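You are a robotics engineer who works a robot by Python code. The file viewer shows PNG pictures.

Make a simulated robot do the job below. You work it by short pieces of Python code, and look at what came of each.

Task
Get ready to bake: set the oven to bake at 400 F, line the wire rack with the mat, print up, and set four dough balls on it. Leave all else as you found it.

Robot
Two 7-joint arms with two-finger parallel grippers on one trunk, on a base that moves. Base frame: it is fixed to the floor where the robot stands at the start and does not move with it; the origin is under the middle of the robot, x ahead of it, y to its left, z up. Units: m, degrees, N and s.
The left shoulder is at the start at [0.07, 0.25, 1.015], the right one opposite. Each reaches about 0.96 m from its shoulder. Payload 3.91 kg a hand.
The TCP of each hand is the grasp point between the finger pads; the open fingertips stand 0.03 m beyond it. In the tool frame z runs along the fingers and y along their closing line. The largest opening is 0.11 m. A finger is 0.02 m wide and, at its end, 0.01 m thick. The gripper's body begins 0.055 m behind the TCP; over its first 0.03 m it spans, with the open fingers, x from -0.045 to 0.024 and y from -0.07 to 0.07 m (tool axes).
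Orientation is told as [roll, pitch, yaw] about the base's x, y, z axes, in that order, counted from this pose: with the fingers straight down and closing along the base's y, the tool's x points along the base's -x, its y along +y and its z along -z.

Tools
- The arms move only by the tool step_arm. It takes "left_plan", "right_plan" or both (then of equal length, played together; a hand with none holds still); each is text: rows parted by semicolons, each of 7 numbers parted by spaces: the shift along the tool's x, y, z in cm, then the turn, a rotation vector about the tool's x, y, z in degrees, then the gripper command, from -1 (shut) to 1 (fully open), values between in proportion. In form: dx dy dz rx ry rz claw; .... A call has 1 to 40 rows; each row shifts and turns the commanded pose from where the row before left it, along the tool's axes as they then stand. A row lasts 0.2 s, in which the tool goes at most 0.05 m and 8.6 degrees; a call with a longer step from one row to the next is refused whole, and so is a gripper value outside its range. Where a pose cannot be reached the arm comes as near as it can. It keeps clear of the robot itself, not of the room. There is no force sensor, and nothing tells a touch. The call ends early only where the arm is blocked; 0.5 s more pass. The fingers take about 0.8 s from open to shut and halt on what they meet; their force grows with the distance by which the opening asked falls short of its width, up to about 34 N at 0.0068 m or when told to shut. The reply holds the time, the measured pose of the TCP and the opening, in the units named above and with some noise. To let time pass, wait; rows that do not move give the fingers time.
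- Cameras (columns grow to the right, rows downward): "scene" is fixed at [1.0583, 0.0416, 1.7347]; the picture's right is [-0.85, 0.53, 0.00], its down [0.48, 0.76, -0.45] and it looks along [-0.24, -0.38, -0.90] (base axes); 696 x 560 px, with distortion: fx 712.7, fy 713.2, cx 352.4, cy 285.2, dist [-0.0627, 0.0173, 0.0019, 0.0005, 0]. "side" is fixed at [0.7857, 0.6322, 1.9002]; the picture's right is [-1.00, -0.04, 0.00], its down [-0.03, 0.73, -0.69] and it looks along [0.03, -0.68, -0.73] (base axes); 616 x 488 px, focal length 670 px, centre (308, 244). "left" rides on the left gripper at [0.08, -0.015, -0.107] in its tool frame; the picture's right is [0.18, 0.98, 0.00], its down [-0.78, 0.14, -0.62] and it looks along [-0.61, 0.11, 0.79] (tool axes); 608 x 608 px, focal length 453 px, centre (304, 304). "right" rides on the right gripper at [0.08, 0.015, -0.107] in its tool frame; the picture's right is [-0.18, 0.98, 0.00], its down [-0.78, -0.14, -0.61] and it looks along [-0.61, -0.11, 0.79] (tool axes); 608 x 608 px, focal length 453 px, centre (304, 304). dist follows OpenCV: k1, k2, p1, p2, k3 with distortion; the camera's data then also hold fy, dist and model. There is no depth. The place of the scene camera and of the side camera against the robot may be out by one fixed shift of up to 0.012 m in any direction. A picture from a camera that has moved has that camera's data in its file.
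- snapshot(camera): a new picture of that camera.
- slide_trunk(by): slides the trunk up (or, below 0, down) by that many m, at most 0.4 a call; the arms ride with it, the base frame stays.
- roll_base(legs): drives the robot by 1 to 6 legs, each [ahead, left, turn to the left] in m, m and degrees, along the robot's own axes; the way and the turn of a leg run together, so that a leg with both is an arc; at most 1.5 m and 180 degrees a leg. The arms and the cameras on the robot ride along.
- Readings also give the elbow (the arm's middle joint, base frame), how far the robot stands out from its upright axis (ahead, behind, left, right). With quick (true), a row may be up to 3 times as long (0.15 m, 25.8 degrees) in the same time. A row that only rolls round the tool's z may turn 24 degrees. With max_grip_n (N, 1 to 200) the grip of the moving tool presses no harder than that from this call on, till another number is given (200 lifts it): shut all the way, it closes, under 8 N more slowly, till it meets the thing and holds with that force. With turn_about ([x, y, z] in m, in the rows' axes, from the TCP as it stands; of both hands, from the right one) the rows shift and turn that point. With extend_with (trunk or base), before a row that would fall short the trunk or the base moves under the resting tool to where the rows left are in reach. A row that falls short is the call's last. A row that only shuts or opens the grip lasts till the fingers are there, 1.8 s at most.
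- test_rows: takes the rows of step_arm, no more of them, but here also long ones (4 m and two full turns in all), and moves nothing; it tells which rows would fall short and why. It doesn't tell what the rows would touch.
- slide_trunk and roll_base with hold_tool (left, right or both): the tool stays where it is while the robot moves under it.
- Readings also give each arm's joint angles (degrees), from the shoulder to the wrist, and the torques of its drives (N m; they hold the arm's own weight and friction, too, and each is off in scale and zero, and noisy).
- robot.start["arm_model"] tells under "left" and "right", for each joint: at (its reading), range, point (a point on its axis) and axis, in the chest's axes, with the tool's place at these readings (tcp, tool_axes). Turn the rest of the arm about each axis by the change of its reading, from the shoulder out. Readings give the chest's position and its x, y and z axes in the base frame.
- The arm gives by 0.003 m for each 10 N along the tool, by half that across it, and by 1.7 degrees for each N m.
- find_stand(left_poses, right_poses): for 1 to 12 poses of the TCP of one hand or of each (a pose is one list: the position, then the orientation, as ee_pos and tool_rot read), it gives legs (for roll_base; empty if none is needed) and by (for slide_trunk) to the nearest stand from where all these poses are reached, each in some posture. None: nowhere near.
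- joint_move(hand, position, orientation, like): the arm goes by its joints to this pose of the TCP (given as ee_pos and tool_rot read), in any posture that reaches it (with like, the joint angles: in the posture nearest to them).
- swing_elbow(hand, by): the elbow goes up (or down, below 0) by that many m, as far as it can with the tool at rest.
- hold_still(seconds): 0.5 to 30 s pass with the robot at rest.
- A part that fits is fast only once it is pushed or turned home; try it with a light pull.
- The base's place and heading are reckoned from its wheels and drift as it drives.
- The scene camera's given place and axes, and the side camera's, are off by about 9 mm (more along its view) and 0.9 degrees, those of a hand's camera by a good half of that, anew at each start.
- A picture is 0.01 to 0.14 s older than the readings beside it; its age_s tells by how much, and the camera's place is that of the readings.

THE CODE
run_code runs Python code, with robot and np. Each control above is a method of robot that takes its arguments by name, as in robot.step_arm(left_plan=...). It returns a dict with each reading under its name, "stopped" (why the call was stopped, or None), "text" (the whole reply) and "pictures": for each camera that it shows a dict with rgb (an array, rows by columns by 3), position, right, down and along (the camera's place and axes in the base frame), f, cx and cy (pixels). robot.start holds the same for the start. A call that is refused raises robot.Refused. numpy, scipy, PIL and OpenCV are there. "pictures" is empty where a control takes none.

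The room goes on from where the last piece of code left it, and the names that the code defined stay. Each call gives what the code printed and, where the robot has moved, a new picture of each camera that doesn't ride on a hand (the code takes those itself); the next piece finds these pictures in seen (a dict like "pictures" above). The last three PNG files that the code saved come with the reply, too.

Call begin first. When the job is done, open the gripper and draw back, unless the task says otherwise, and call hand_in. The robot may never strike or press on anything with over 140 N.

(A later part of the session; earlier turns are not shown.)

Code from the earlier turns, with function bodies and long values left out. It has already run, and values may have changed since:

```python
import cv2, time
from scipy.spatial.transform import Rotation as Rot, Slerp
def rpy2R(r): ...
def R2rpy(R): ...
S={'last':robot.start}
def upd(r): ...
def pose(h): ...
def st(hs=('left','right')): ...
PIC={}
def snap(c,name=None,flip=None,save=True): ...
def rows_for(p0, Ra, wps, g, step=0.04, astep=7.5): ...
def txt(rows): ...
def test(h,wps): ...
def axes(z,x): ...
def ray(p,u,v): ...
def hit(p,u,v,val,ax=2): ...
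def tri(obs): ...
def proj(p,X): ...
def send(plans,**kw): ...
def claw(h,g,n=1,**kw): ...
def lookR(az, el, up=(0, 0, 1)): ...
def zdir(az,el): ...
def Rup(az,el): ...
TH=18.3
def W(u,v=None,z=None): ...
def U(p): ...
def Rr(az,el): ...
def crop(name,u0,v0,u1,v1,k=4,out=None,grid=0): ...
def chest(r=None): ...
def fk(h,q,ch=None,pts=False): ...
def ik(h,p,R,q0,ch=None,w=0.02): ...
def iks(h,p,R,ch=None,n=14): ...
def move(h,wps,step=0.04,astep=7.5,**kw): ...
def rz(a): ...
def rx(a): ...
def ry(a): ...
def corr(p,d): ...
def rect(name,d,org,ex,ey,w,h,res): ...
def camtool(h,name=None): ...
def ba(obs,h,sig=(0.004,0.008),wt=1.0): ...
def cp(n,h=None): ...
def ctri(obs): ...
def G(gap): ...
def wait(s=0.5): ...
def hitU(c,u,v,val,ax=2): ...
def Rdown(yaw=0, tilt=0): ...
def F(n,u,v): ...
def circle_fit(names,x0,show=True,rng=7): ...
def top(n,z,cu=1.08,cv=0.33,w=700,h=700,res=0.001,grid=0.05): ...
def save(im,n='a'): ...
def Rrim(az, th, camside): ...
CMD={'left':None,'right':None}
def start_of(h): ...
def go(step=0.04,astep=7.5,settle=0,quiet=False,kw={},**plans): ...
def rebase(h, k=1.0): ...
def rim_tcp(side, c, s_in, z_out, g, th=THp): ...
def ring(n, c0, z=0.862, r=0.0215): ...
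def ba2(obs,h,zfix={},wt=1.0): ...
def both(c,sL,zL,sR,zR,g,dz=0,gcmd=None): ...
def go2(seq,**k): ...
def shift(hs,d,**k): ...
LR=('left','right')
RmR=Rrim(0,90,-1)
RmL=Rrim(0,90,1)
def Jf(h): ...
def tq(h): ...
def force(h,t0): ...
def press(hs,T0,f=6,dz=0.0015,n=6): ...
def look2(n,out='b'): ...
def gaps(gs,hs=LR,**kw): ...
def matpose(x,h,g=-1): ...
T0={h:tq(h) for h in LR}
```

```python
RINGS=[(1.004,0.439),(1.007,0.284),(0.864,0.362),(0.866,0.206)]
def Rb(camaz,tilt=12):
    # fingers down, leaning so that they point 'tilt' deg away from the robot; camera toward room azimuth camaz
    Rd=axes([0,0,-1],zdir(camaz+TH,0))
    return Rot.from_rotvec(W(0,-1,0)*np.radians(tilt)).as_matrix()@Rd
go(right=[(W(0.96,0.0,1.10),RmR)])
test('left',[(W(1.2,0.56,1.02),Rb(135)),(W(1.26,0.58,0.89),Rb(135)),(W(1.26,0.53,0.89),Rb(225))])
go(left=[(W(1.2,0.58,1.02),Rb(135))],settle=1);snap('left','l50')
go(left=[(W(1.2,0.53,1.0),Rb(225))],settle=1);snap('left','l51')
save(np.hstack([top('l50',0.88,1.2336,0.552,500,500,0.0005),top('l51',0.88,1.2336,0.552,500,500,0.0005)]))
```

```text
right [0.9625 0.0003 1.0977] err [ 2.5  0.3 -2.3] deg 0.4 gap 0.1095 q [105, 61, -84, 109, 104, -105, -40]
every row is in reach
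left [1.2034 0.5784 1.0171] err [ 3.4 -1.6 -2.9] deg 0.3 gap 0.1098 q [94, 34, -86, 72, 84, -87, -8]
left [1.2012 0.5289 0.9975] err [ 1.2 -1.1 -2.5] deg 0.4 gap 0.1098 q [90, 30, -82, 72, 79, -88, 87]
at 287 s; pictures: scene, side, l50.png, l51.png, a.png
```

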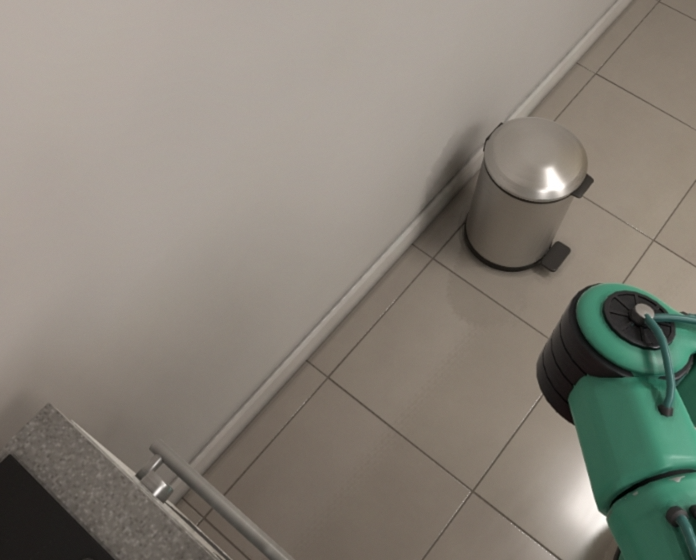

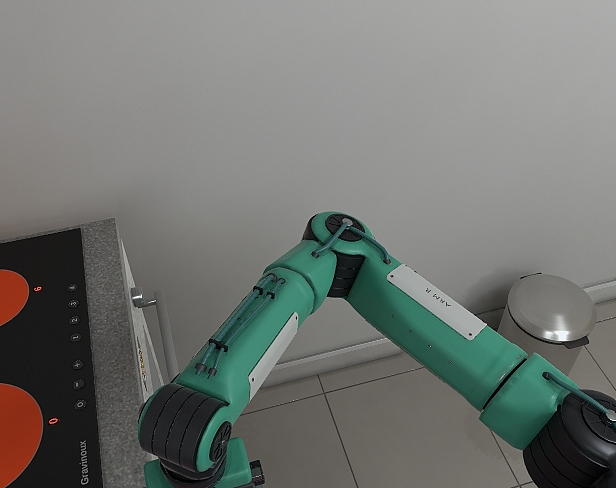

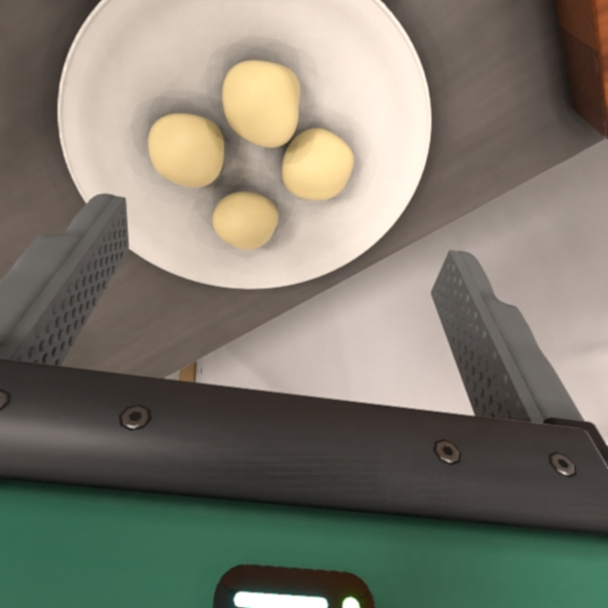

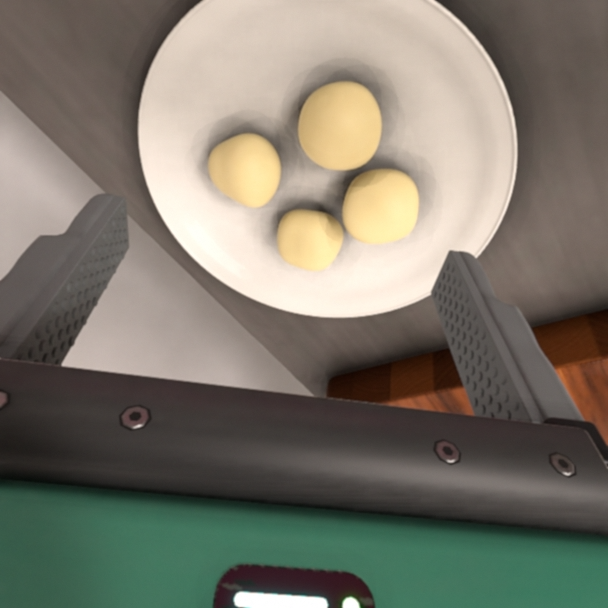

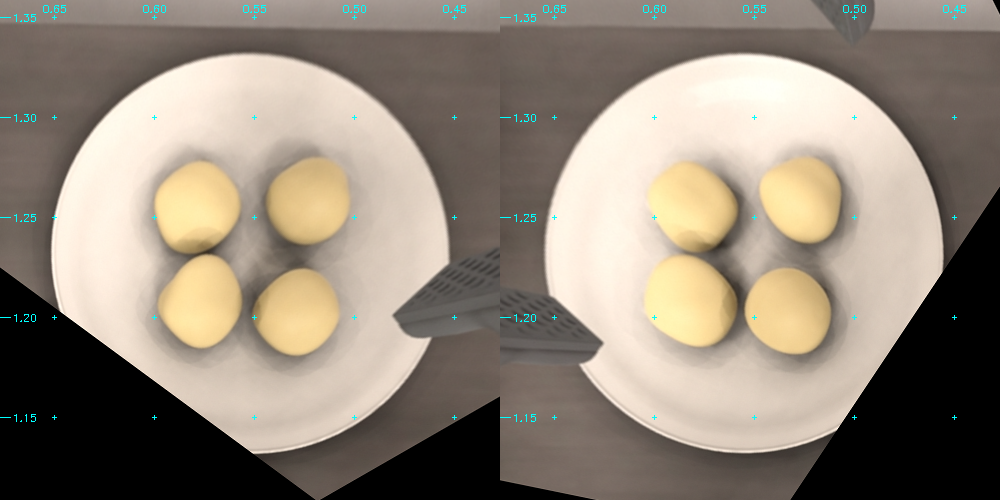

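```python
BALL=dict(BR=(1.2585,0.5245),BL=(1.2555,0.5795),FL=(1.208,0.579),FR=(1.203,0.531))
def tcp_for(b,R,ztip=0.8715):
    # tool axis passes through the ball's centre (z=0.880), fingertips at ztip
    z=R[:,2];c=W(b[0],b[1],0.880);tip=c+z*(ztip-0.880)/z[2];return tip-0.03*z
def nudge(h,tgt,R,n=2):
    for i in range(n):
        e=pose(h)[0]-tgt
        if np.linalg.norm(e)<0.0018: break
        CMD[h]=(CMD[h][0]+0.8*e,CMD[h][1]);go(**{h:[(tgt,R)]},quiet=True)
    print('nudged',U(pose(h)[0]-tgt)*1000)
R1=Rb(135,4);P1=tcp_for(BALL['BR'],R1)
test('left',[(P1+[0,0,0.05],R1),(P1,R1),(P1+[0,0,0.08],R1),(W(0.866,0.206,0.98),R1),(W(0.866,0.206,0.92),R1)])
go(left=[(P1+[0,0,0.07],R1,G(0.058)),(P1+[0,0,0.035],R1)],settle=1)
nudge('left',P1+[0,0,0.035],R1)
snap('left','l52')
save(top('l52',0.88,1.2336,0.552,500,500,0.0005))
```

```text
every row is in reach
left [1.2593 0.5244 0.9351] err [ 2.3 -0.1 -1.3] deg 0.2 gap 0.0576 q [87, 17, -85, 44, 83, -87, -18]
nudged [ 0.9886 -1.3409 -0.6269]
at 291 s; pictures: scene, side, l52.png, a.png
```

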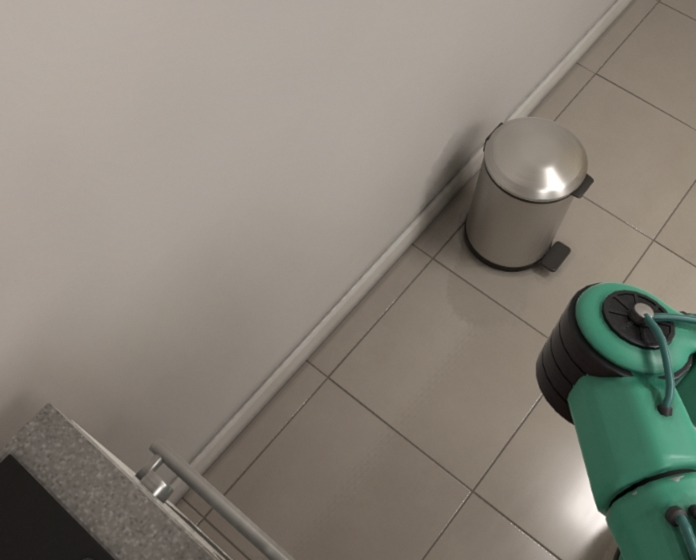

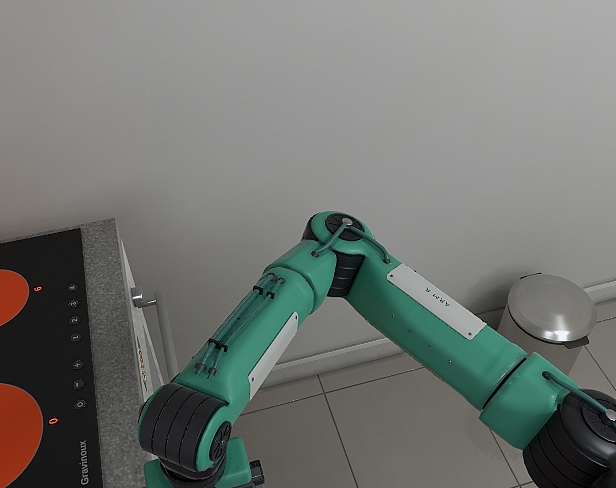

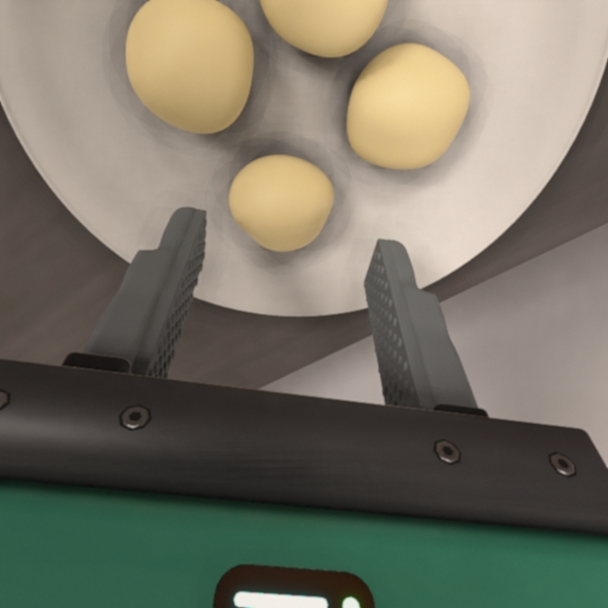

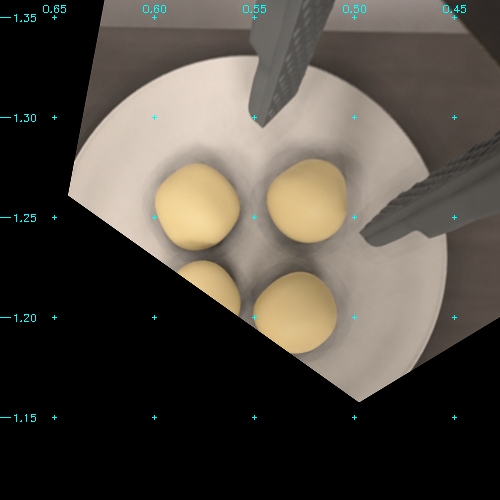

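```python
go(left=[(P1+[0,0,0.0005],R1)],step=0.008,settle=1)
snap('left','l53',save=False)
claw('left',-1,max_grip_n=3);wait(0.5);print(S['last']['left_finger_gap']);ZP=pose('left')[0][2]
snap('left','l54',save=False)
shift(['left'],[0,0,0.07],step=0.012,settle=1)
snap('left','l55',save=False)
save(np.hstack([PIC[n]['rgb'][:420,100:500] for n in('l53','l54','l55')]))
```

```text
left [1.258  0.5238 0.9044] err [ 1.  -0.7  2.5] deg 0.2 gap 0.0576 q [85, 17, -85, 45, 82, -85, -17]
left gap 0.028
0.0247
left [1.2582 0.5246 0.9743] err [1.2 0.1 2.4] deg 0.4 gap 0.0211 q [91, 17, -85, 45, 84, -91, -17]
at 297 s; pictures: scene, side, a.png
```

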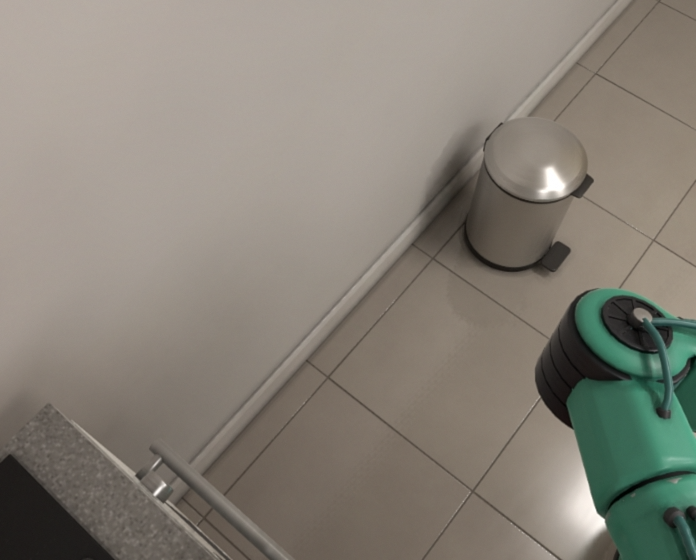

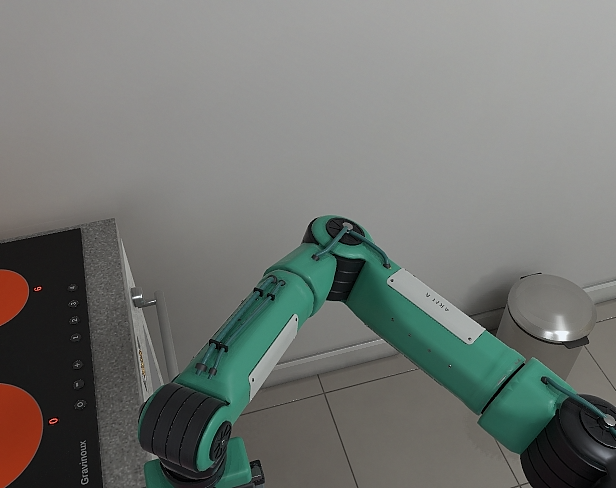

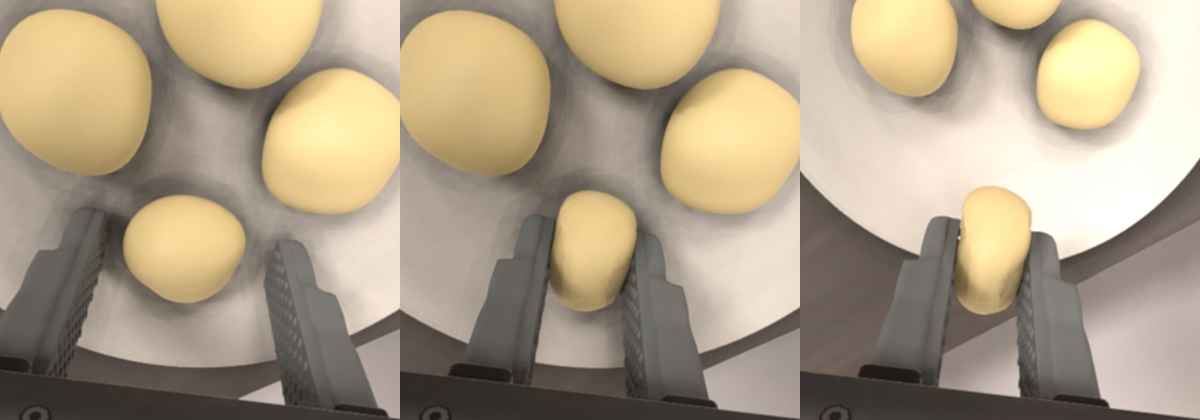

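```python
p=CMD['left'][0]
go(left=[(p-[0,0,0.055],R1),(p-[0,0,0.067],R1),(p-[0,0,0.069],R1),(p-[0,0,0.069],R1)],step=0.03,kw=dict(max_grip_n=1))
claw('left',G(0.058))
snap('left','l56',save=False)
wait(3)
snap('left','l57',save=False)
wait(10)
snap('left','l58',save=False)
save(np.hstack([PIC[n]['rgb'][:420,100:500] for n in('l56','l57','l58')]))
```

```text
left [1.2574 0.5242 0.9047] err [ 0.4 -0.3  1.8] deg 0.4 gap 0.021 q [85, 17, -84, 45, 82, -86, -17]
left gap 0.0579
at 312 s; pictures: scene, side, a.png
```

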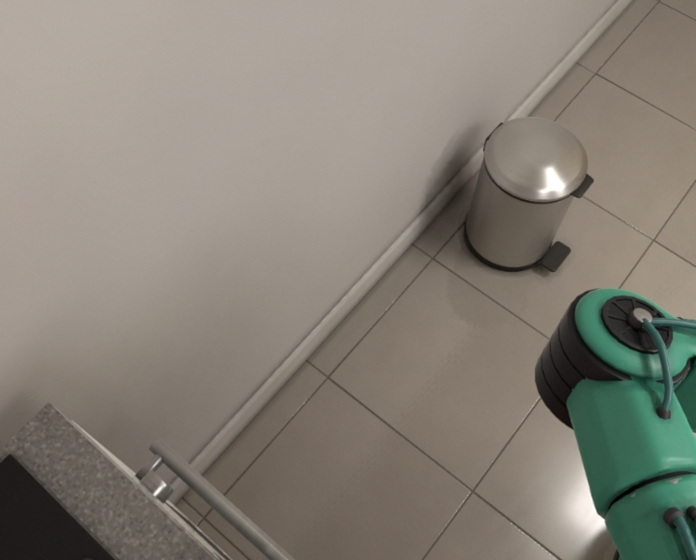

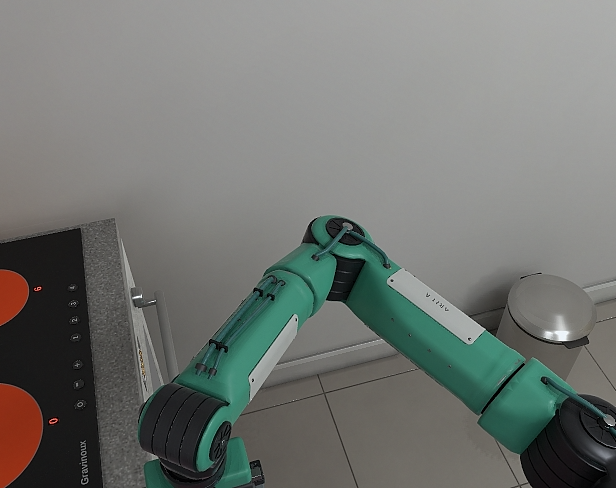

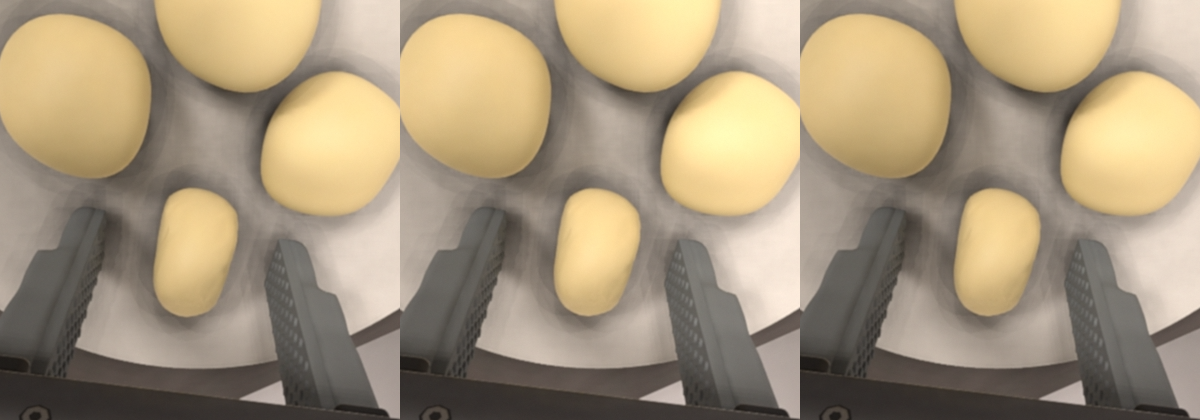

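```python
go(left=[(P1+[0,0,0.06],R1),(W(1.23,0.555,0.99),Rb(135,0),1)],step=0.02,settle=1);snap('left','l60',save=False)
go(left=[(W(1.23,0.55,0.99),Rb(225,0),1)],settle=1);snap('left','l61',save=False)
def ymask(im):
    im=im.astype(int);return ((im[...,0]-im[...,2]>62)&(im[...,1]>120)&(im[...,1]-im[...,2]>35)).astype('u1')
def blobs(n,z,cu,cv,w=500,res=0.0005):
    im=top(n,z,cu,cv,w,w,res,0);m=ymask(im)
    m=cv2.morphologyEx(m,cv2.MORPH_OPEN,cv2.getStructuringElement(cv2.MORPH_ELLIPSE,(25,25)))
    out=[]
    for c in cv2.findContours(m,cv2.RETR_EXTERNAL,cv2.CHAIN_APPROX_NONE)[0]:
        if len(c)<30: continue
        P=np.column_stack([cu-(c[:,0,1]-w/2)*res,cv-(c[:,0,0]-w/2)*res]);out.append(P)
    return out
for n in('l60','l61'):
    for P in blobs(n,0.88,1.2336,0.552):
        print(n,P.mean(0),[round(np.ptp(P@[np.cos(a),np.sin(a)])*1000,1) for a in np.radians([0,45,90,135])])
save(np.hstack([top('l60',0.88,1.2336,0.552,500,500,0.0004),top('l61',0.88,1.2336,0.552,500,500,0.0004)]))
```

```text
left [1.2319 0.5541 0.9903] err [ 1.9 -0.9  0.3] deg 0.3 gap 0.1096 q [91, 22, -82, 51, 85, -97, -16]
left [1.2305 0.5483 0.9915] err [ 0.5 -1.7  1.5] deg 0.1 gap 0.1096 q [90, 22, -82, 51, 85, -96, 74]
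l60 [1.2024 0.5284] [np.float64(40.5), np.float64(38.5), np.float64(41.0), np.float64(40.3)]
l60 [1.207  0.5763] [np.float64(42.5), np.float64(38.2), np.float64(40.5), np.float64(38.9)]
l60 [1.2605 0.5758] [np.float64(35.0), np.float64(40.3), np.float64(41.0), np.float64(31.5)]
l60 [1.2614 0.5243] [np.float64(42.0), np.float64(25.8), np.float64(41.5), np.float64(49.1)]
l61 [1.2017 0.5327] [np.float64(40.0), np.float64(40.3), np.float64(40.5), np.float64(39.6)]
l61 [1.2062 0.5819] [np.float64(41.5), np.float64(42.8), np.float64(42.0), np.float64(40.3)]
l61 [1.2552 0.581 ] [np.float64(41.0), np.float64(41.4), np.float64(42.0), np.float64(37.1)]
l61 [1.2611 0.5285] [np.float64(41.5), np.float64(30.4), np.float64(41.0), np.float64(45.3)]
at 317 s; pictures: scene, side, a.png
```

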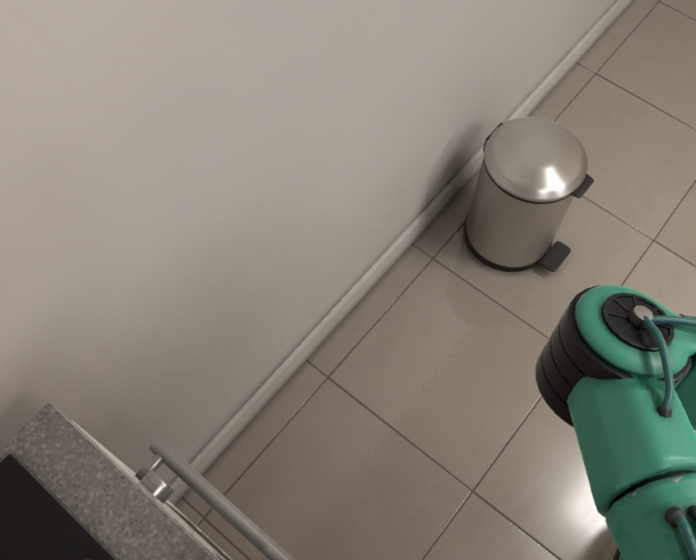

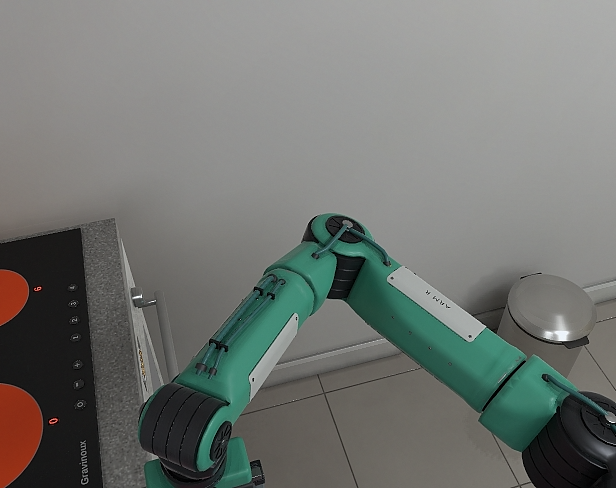

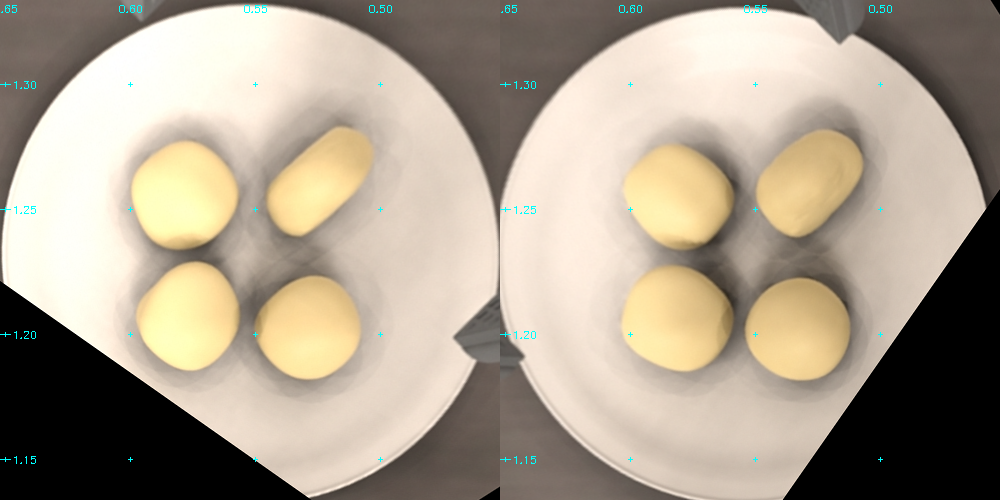

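```python
def approach(b,R,gap=0.053,ztip=0.872):
    P=tcp_for(b,R,ztip)
    go(left=[(P+[0,0,0.075],R,G(gap)),(P+[0,0,0.035],R)],settle=1,step=0.03,kw=dict(max_grip_n=1))
    nudge('left',P+[0,0,0.035],R)
    go(left=[(P,R)],step=0.008,settle=1)
    return P
def strip(ns,out='a'): save(np.hstack([PIC[n]['rgb'][:420,100:500] for n in ns]),out)
R2=Rb(230,0)
P2=approach((1.202,0.531),R2)
snap('left','l62',save=False)
claw('left',G(0.035),max_grip_n=1);wait(0.5);print(S['last']['left_finger_gap'])
snap('left','l63',save=False)
shift(['left'],[0,0,0.012],step=0.004,settle=1)
snap('left','l64',save=False)
strip(['l62','l63','l64'])
```

```text
left [1.2005 0.528  0.9377] err [-1.5 -3.   0.7] deg 0.4 gap 0.0891 q [86, 25, -81, 61, 83, -94, 86]
nudged [0.0615 0.439  0.1   ]
left [1.2009 0.5307 0.903 ] err [-1.1 -0.3  1. ] deg 0.3 gap 0.0531 q [84, 25, -84, 61, 83, -90, 86]
left gap 0.0346
0.0346
left [1.2017 0.5317 0.9144] err [-0.3  0.7  0.4] deg 0.4 gap 0.0349 q [85, 25, -83, 61, 83, -91, 86]
at 326 s; pictures: scene, side, a.png
```

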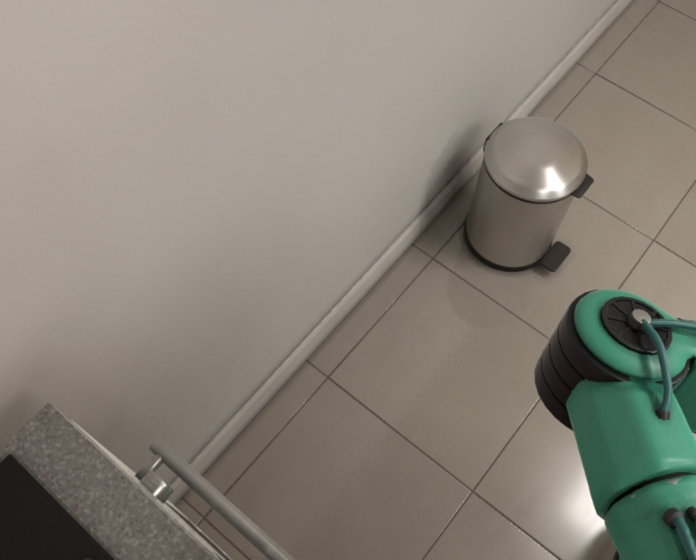

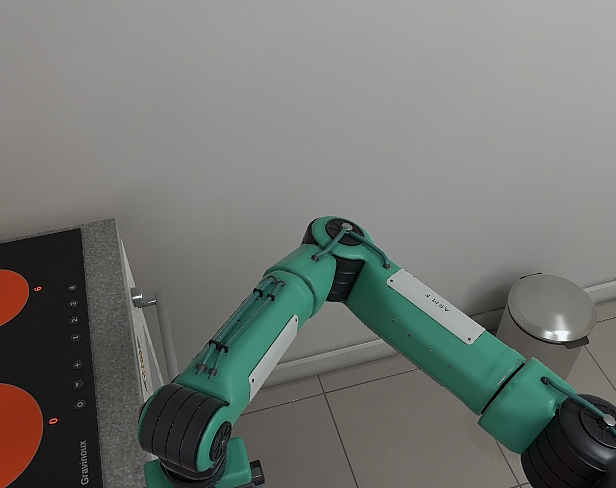

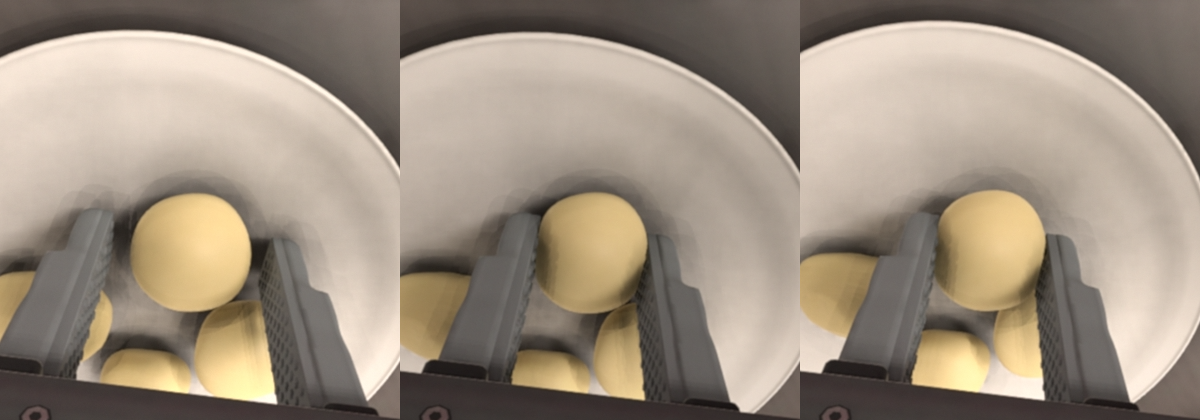

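```python
shift(['left'],[0,0,0.012],step=0.004,settle=1)
snap('left','l65',save=False);wait(2)
snap('left','l66',save=False);print(S['last']['left_finger_gap'])
strip(['l64','l65','l66'])
for n in('l63','l64','l65','l66'):
    m=ymask(PIC[n]['rgb'])[150:300,285:295].mean(1);print(n,150+np.argmax(m>0.5))
```

```text
left [1.2016 0.5336 0.9266] err [-0.4  2.6  0.6] deg 0.3 gap 0.0349 q [85, 25, -83, 61, 84, -92, 85]
0.0349
l63 194
l64 191
l65 191
l66 191
at 329 s; pictures: scene, side, a.png
```

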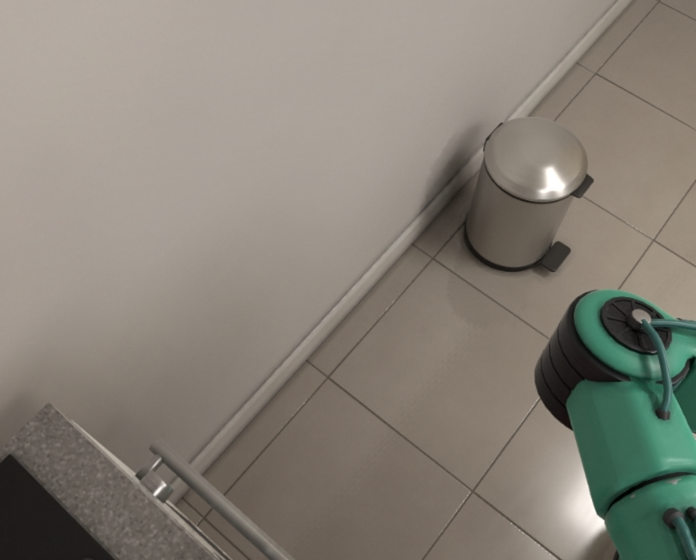

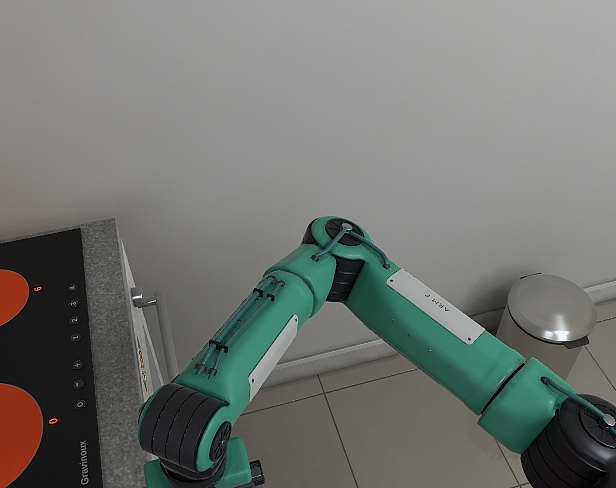

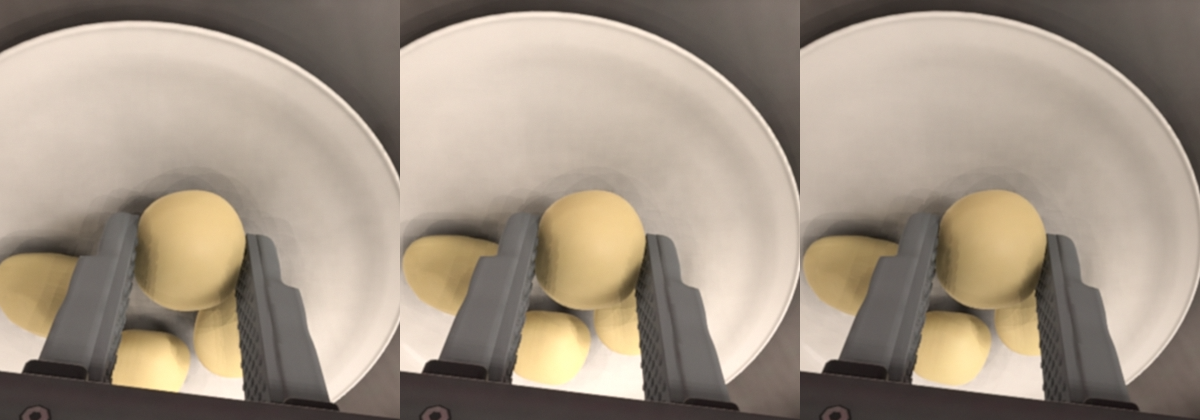

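```python
def carry(ring,R,zp,Rmid=None):
    p=CMD['left'][0].copy();Rc=CMD['left'][1];p[2]=0.96
    go(left=[(p,Rc)],step=0.008,quiet=True)
    go(left=[(W(ring[0],ring[1],0.96),R)],step=0.014,astep=4,settle=1)
    go(left=[(W(ring[0],ring[1],zp+0.01),R)],step=0.008,settle=1,quiet=True)
    nudge('left',W(ring[0],ring[1],zp+0.01),R)
    go(left=[(W(ring[0],ring[1],zp),R)],step=0.003,settle=1)
Rp=Rb(190,0)
test('left',[(W(1.2,0.53,0.96),R2),(W(0.866,0.206,0.96),Rp),(W(0.866,0.206,0.92),Rp)])
carry(RINGS[3],Rp,0.925)
look2('67')
m=ymask(PIC['l67']['rgb'])[150:300,285:295].mean(1);print(150+np.argmax(m>0.5))
```

```text
every row is in reach
left [0.8641 0.2086 0.9586] err [-1.9  2.6 -1.4] deg 0.1 gap 0.0349 q [87, 2, -84, 104, 89, -96, 112]
nudged [-0.5577  0.6067  0.2   ]
left [0.8661 0.2067 0.9258] err [0.1 0.7 0.8] deg 0.1 gap 0.0349 q [85, 2, -87, 103, 86, -94, 111]
192
at 341 s; pictures: scene, side, b.png
```

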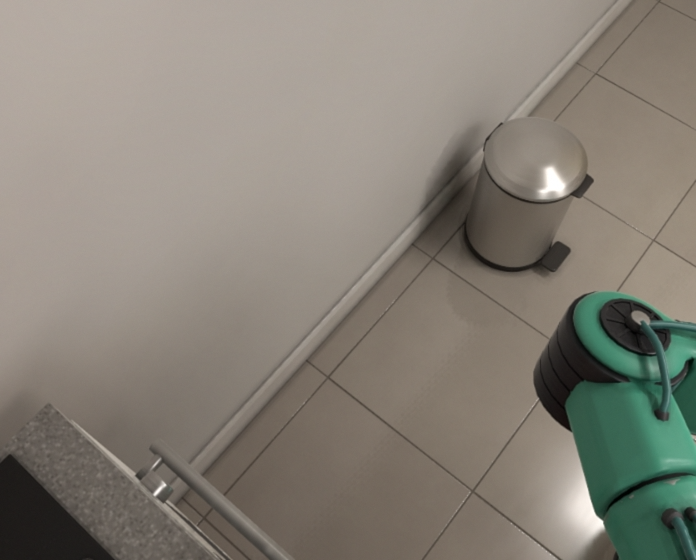

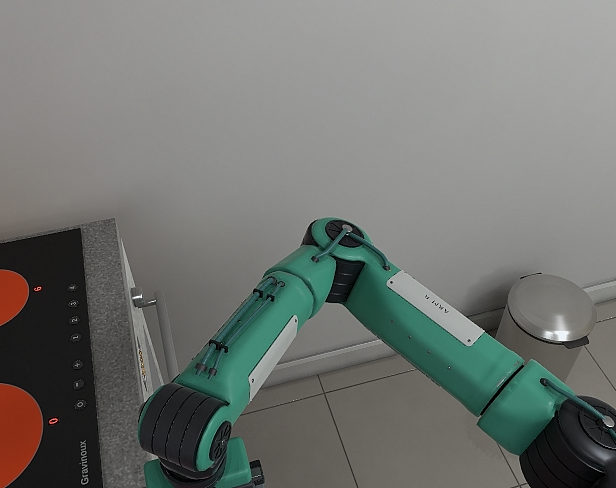

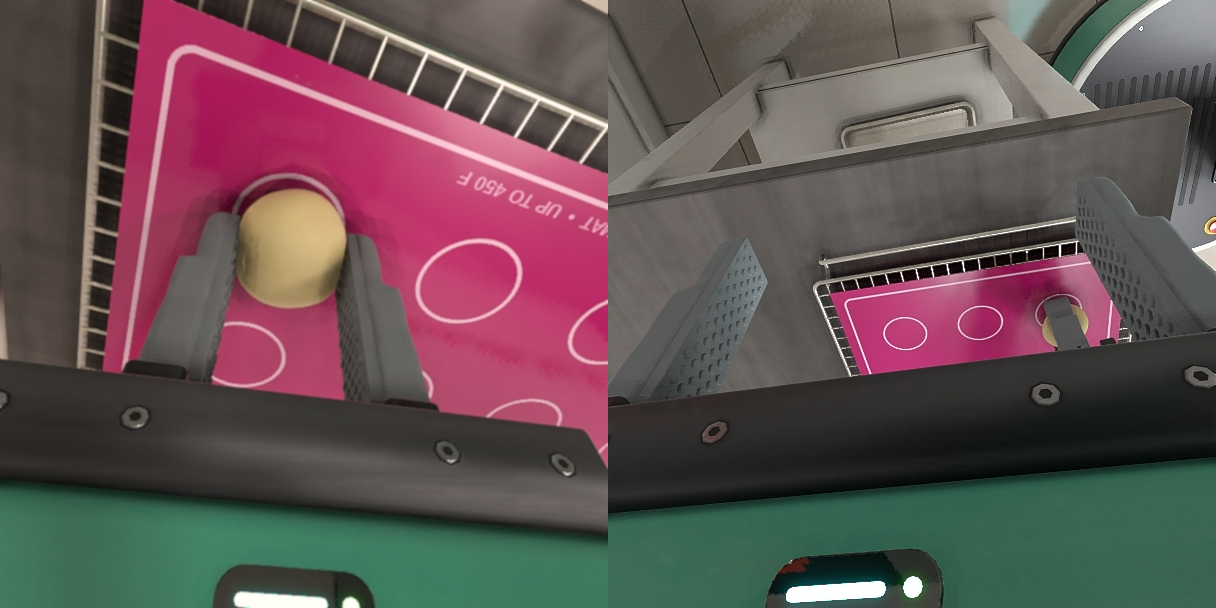

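```python
def release(n):
    shift(['left'],[0,0,-0.0015],step=0.003,settle=1,quiet=True)
    snap('left',n+'a',save=False)
    send({'left':[[0]*6+[G(g)] for g in(0.039,0.043,0.047,0.052,0.058,0.058)]});wait(1)
    snap('left',n+'b',save=False)
    shift(['left'],[0,0,0.06],step=0.012,settle=1)
    snap('left',n+'c',save=False)
    strip([n+'a',n+'b',n+'c'])
release('l68')
```

```text
left [0.8644 0.2061 0.9818] err [-1.6  0.1 -1.7] deg 0.1 gap 0.0577 q [90, 1, -83, 103, 91, -97, 112]
at 346 s; pictures: scene, side, a.png
```

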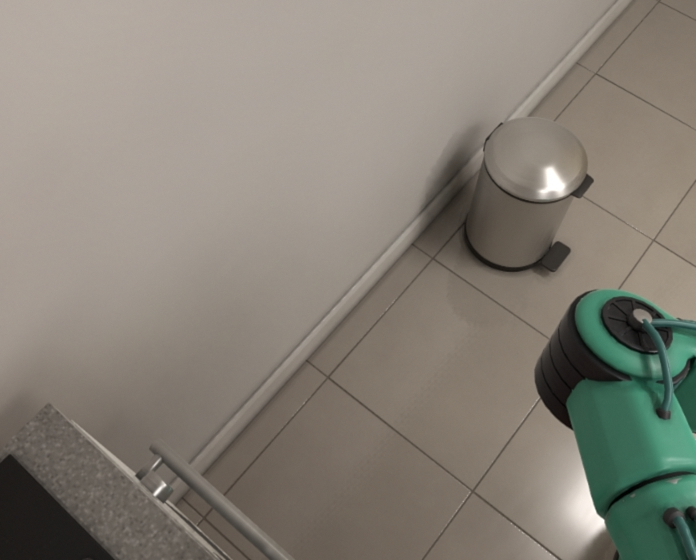

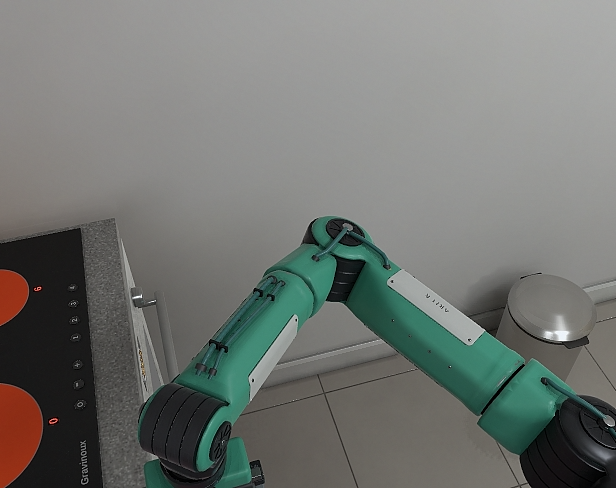

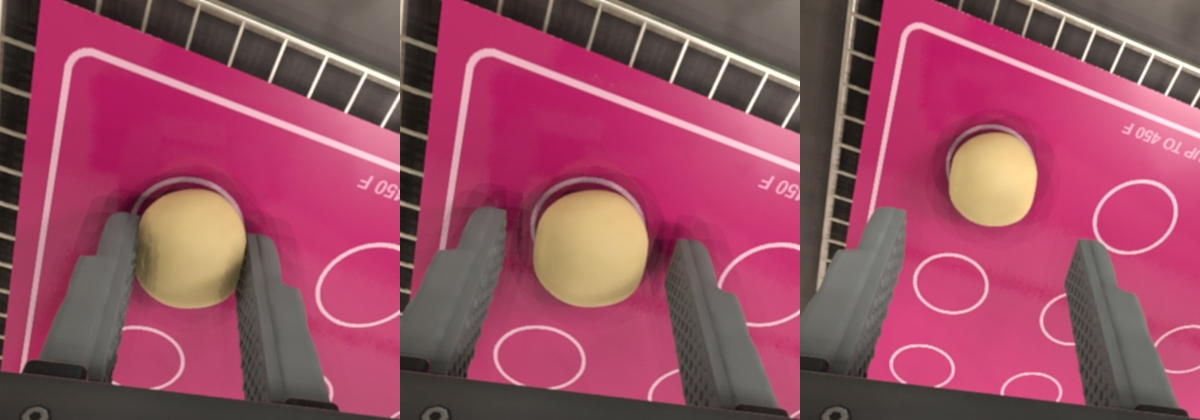

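```python
def pick(b,R,gap,n,ztip=0.872):
    P=approach(b,R,gap=0.055,ztip=ztip)
    snap('left',n+'a',save=False)
    claw('left',G(gap),max_grip_n=1);wait(0.5)
    snap('left',n+'b',save=False)
    shift(['left'],[0,0,0.022],step=0.004,settle=3)
    snap('left',n+'c',save=False)
    strip([n+'a',n+'b',n+'c'])
    print([150+int(np.argmax(ymask(PIC[n+k]['rgb'])[150:300,285:295].mean(1)>0.5)) for k in 'abc'])
R3=Rb(180,0)
go(left=[(W(1.1,0.5,1.0),R3)])
pick((1.2065,0.579),R3,0.0355,'l70')
```

```text
left [1.1005 0.4983 1.0026] err [ 0.5 -1.7  2.6] deg 0.4 gap 0.0577 q [90, 33, -80, 86, 89, -100, 53]
left [1.2079 0.5773 0.9379] err [ 1.4 -1.7  0.9] deg 0.5 gap 0.0546 q [86, 28, -82, 60, 84, -93, 31]
nudged [ 1.3318 -0.1763  0.4   ]
left [1.2056 0.5813 0.9032] err [-0.9  2.3  1.2] deg 0.4 gap 0.0546 q [83, 29, -82, 60, 83, -90, 31]
left gap 0.0334
left [1.2077 0.5789 0.925 ] err [ 1.2 -0.1  1. ] deg 0.6 gap 0.0354 q [85, 28, -81, 60, 83, -92, 31]
[189, 187, 185]
at 358 s; pictures: scene, side, a.png
```

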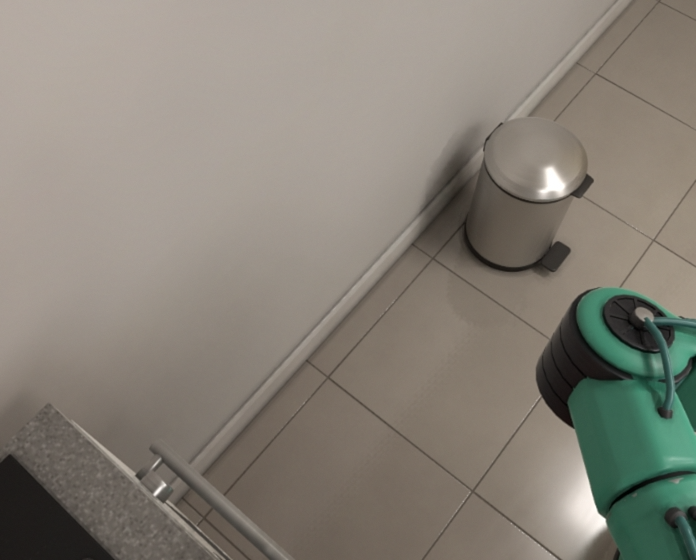

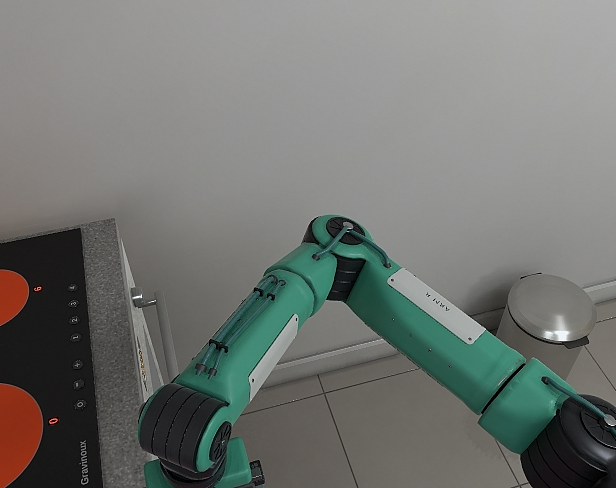

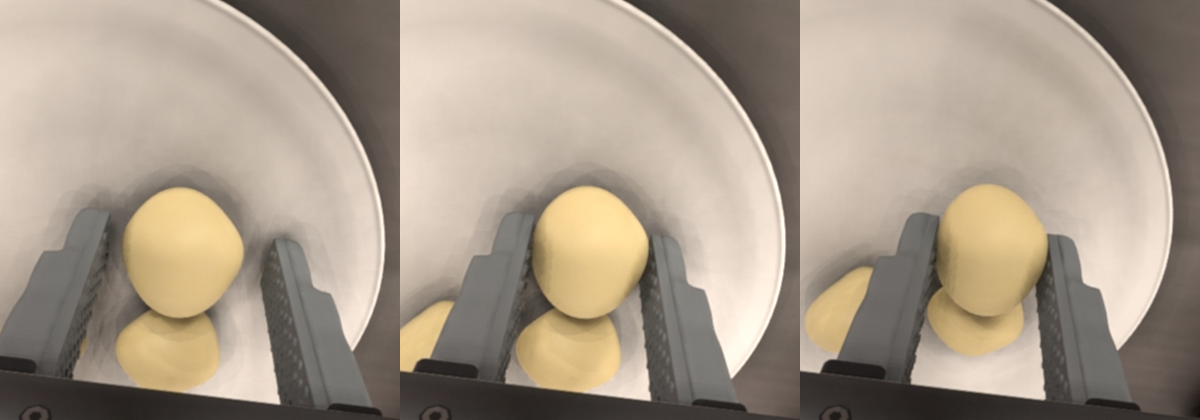

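```python
def held(): 
    snap('left','ltmp',save=False);m=ymask(PIC['ltmp']['rgb']);v=150+int(np.argmax(m[150:300,285:295].mean(1)>0.5));print('ball edge row',v,'fill',m[220:280,260:320].mean());return m[220:280,260:320].mean()>0.7
assert held()
carry(RINGS[2],Rb(180,0),0.925)
assert held()
release('l71')
```

```text
ball edge row 185 fill 1.0
left [0.8637 0.3632 0.9581] err [-0.3  1.2 -1.9] deg 0.6 gap 0.0354 q [85, 25, -81, 122, 89, -98, 97]
nudged [ 0.3514 -1.0447 -0.8   ]
left [0.8636 0.3622 0.9249] err [-0.4  0.2 -0.1] deg 0.6 gap 0.0354 q [83, 25, -85, 122, 85, -95, 96]
ball edge row 185 fill 1.0
left [0.8635 0.3616 0.9841] err [-0.5 -0.4  0.6] deg 0.6 gap 0.0572 q [87, 24, -80, 122, 93, -99, 97]
at 373 s; pictures: scene, side, a.png
```

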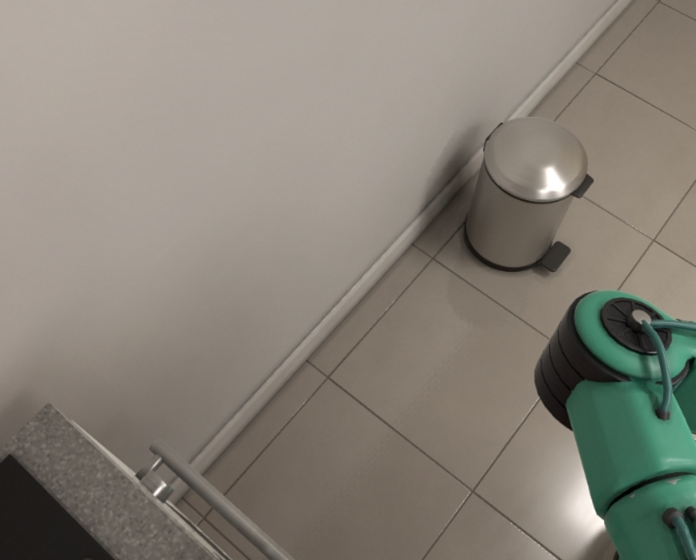

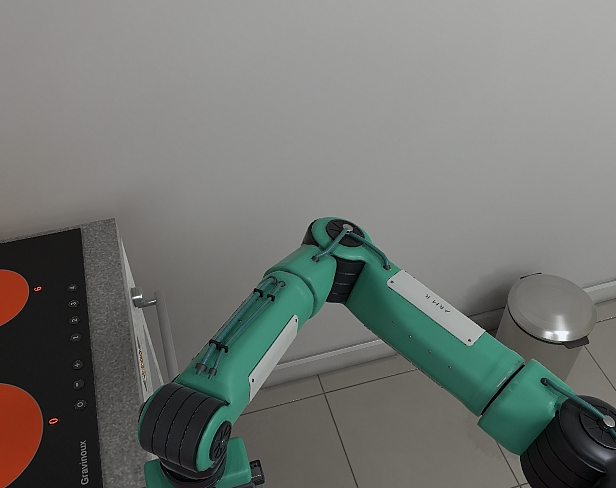

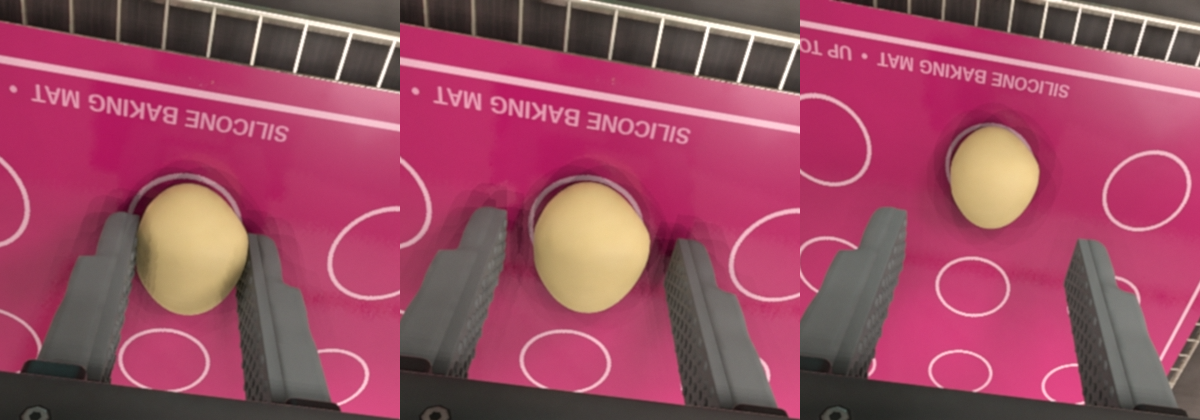

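```python
go(left=[(W(1.1,0.5,1.0),Rb(200,0),1),(W(1.24,0.56,0.98),Rb(215,0))],settle=1);snap('left','l72',save=False)
for P in blobs('l72',0.88,1.2336,0.552):
    print(P.mean(0),[round(float(np.ptp(P@[np.cos(a),np.sin(a)]))*1000,1) for a in np.radians([0,45,90,135])])
save(top('l72',0.88,1.2336,0.552,500,500,0.0004),'b')
```

```text
left [1.2423 0.5567 0.9808] err [ 2.3 -3.3  0.8] deg 0.5 gap 0.1097 q [89, 20, -80, 47, 82, -97, 61]
[1.2565 0.5819] [41.0, 41.0, 42.0, 37.5]
[1.2629 0.5292] [41.5, 29.3, 41.0, 45.3]
at 376 s; pictures: scene, side, b.png
```

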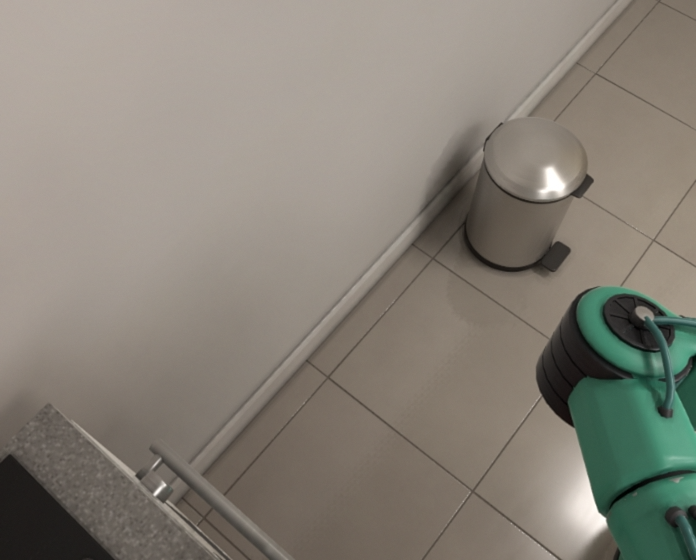

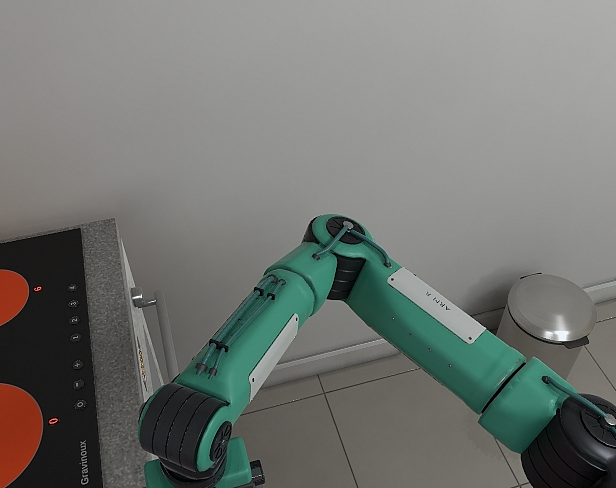

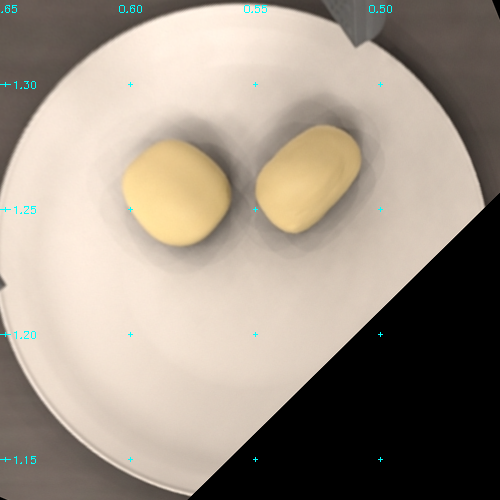

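```python
R4=Rb(105,1)
go(left=[(W(1.23,0.57,0.985),R4,G(0.055))])
pick((1.2555,0.580),R4,0.0355,'l73',ztip=0.8725)
```

```text
left [1.2324 0.5684 0.9861] err [ 2.4 -1.6  1.1] deg 0.2 gap 0.0545 q [90, 24, -81, 52, 84, -95, -47]
left [1.2586 0.5763 0.937 ] err [ 3.5 -3.7 -0.5] deg 0.2 gap 0.0545 q [87, 20, -81, 41, 82, -92, -53]
nudged [-0.5405  0.3251  0.6046]
left [1.255  0.5793 0.9042] err [-0.1 -0.7  1.7] deg 0.3 gap 0.0545 q [84, 20, -81, 42, 80, -90, -53]
left gap 0.0357
left [1.256  0.5795 0.9266] err [ 0.9 -0.5  2.1] deg 0.3 gap 0.0356 q [87, 20, -82, 42, 83, -91, -53]
[191, 192, 189]
at 388 s; pictures: scene, side, a.png
```

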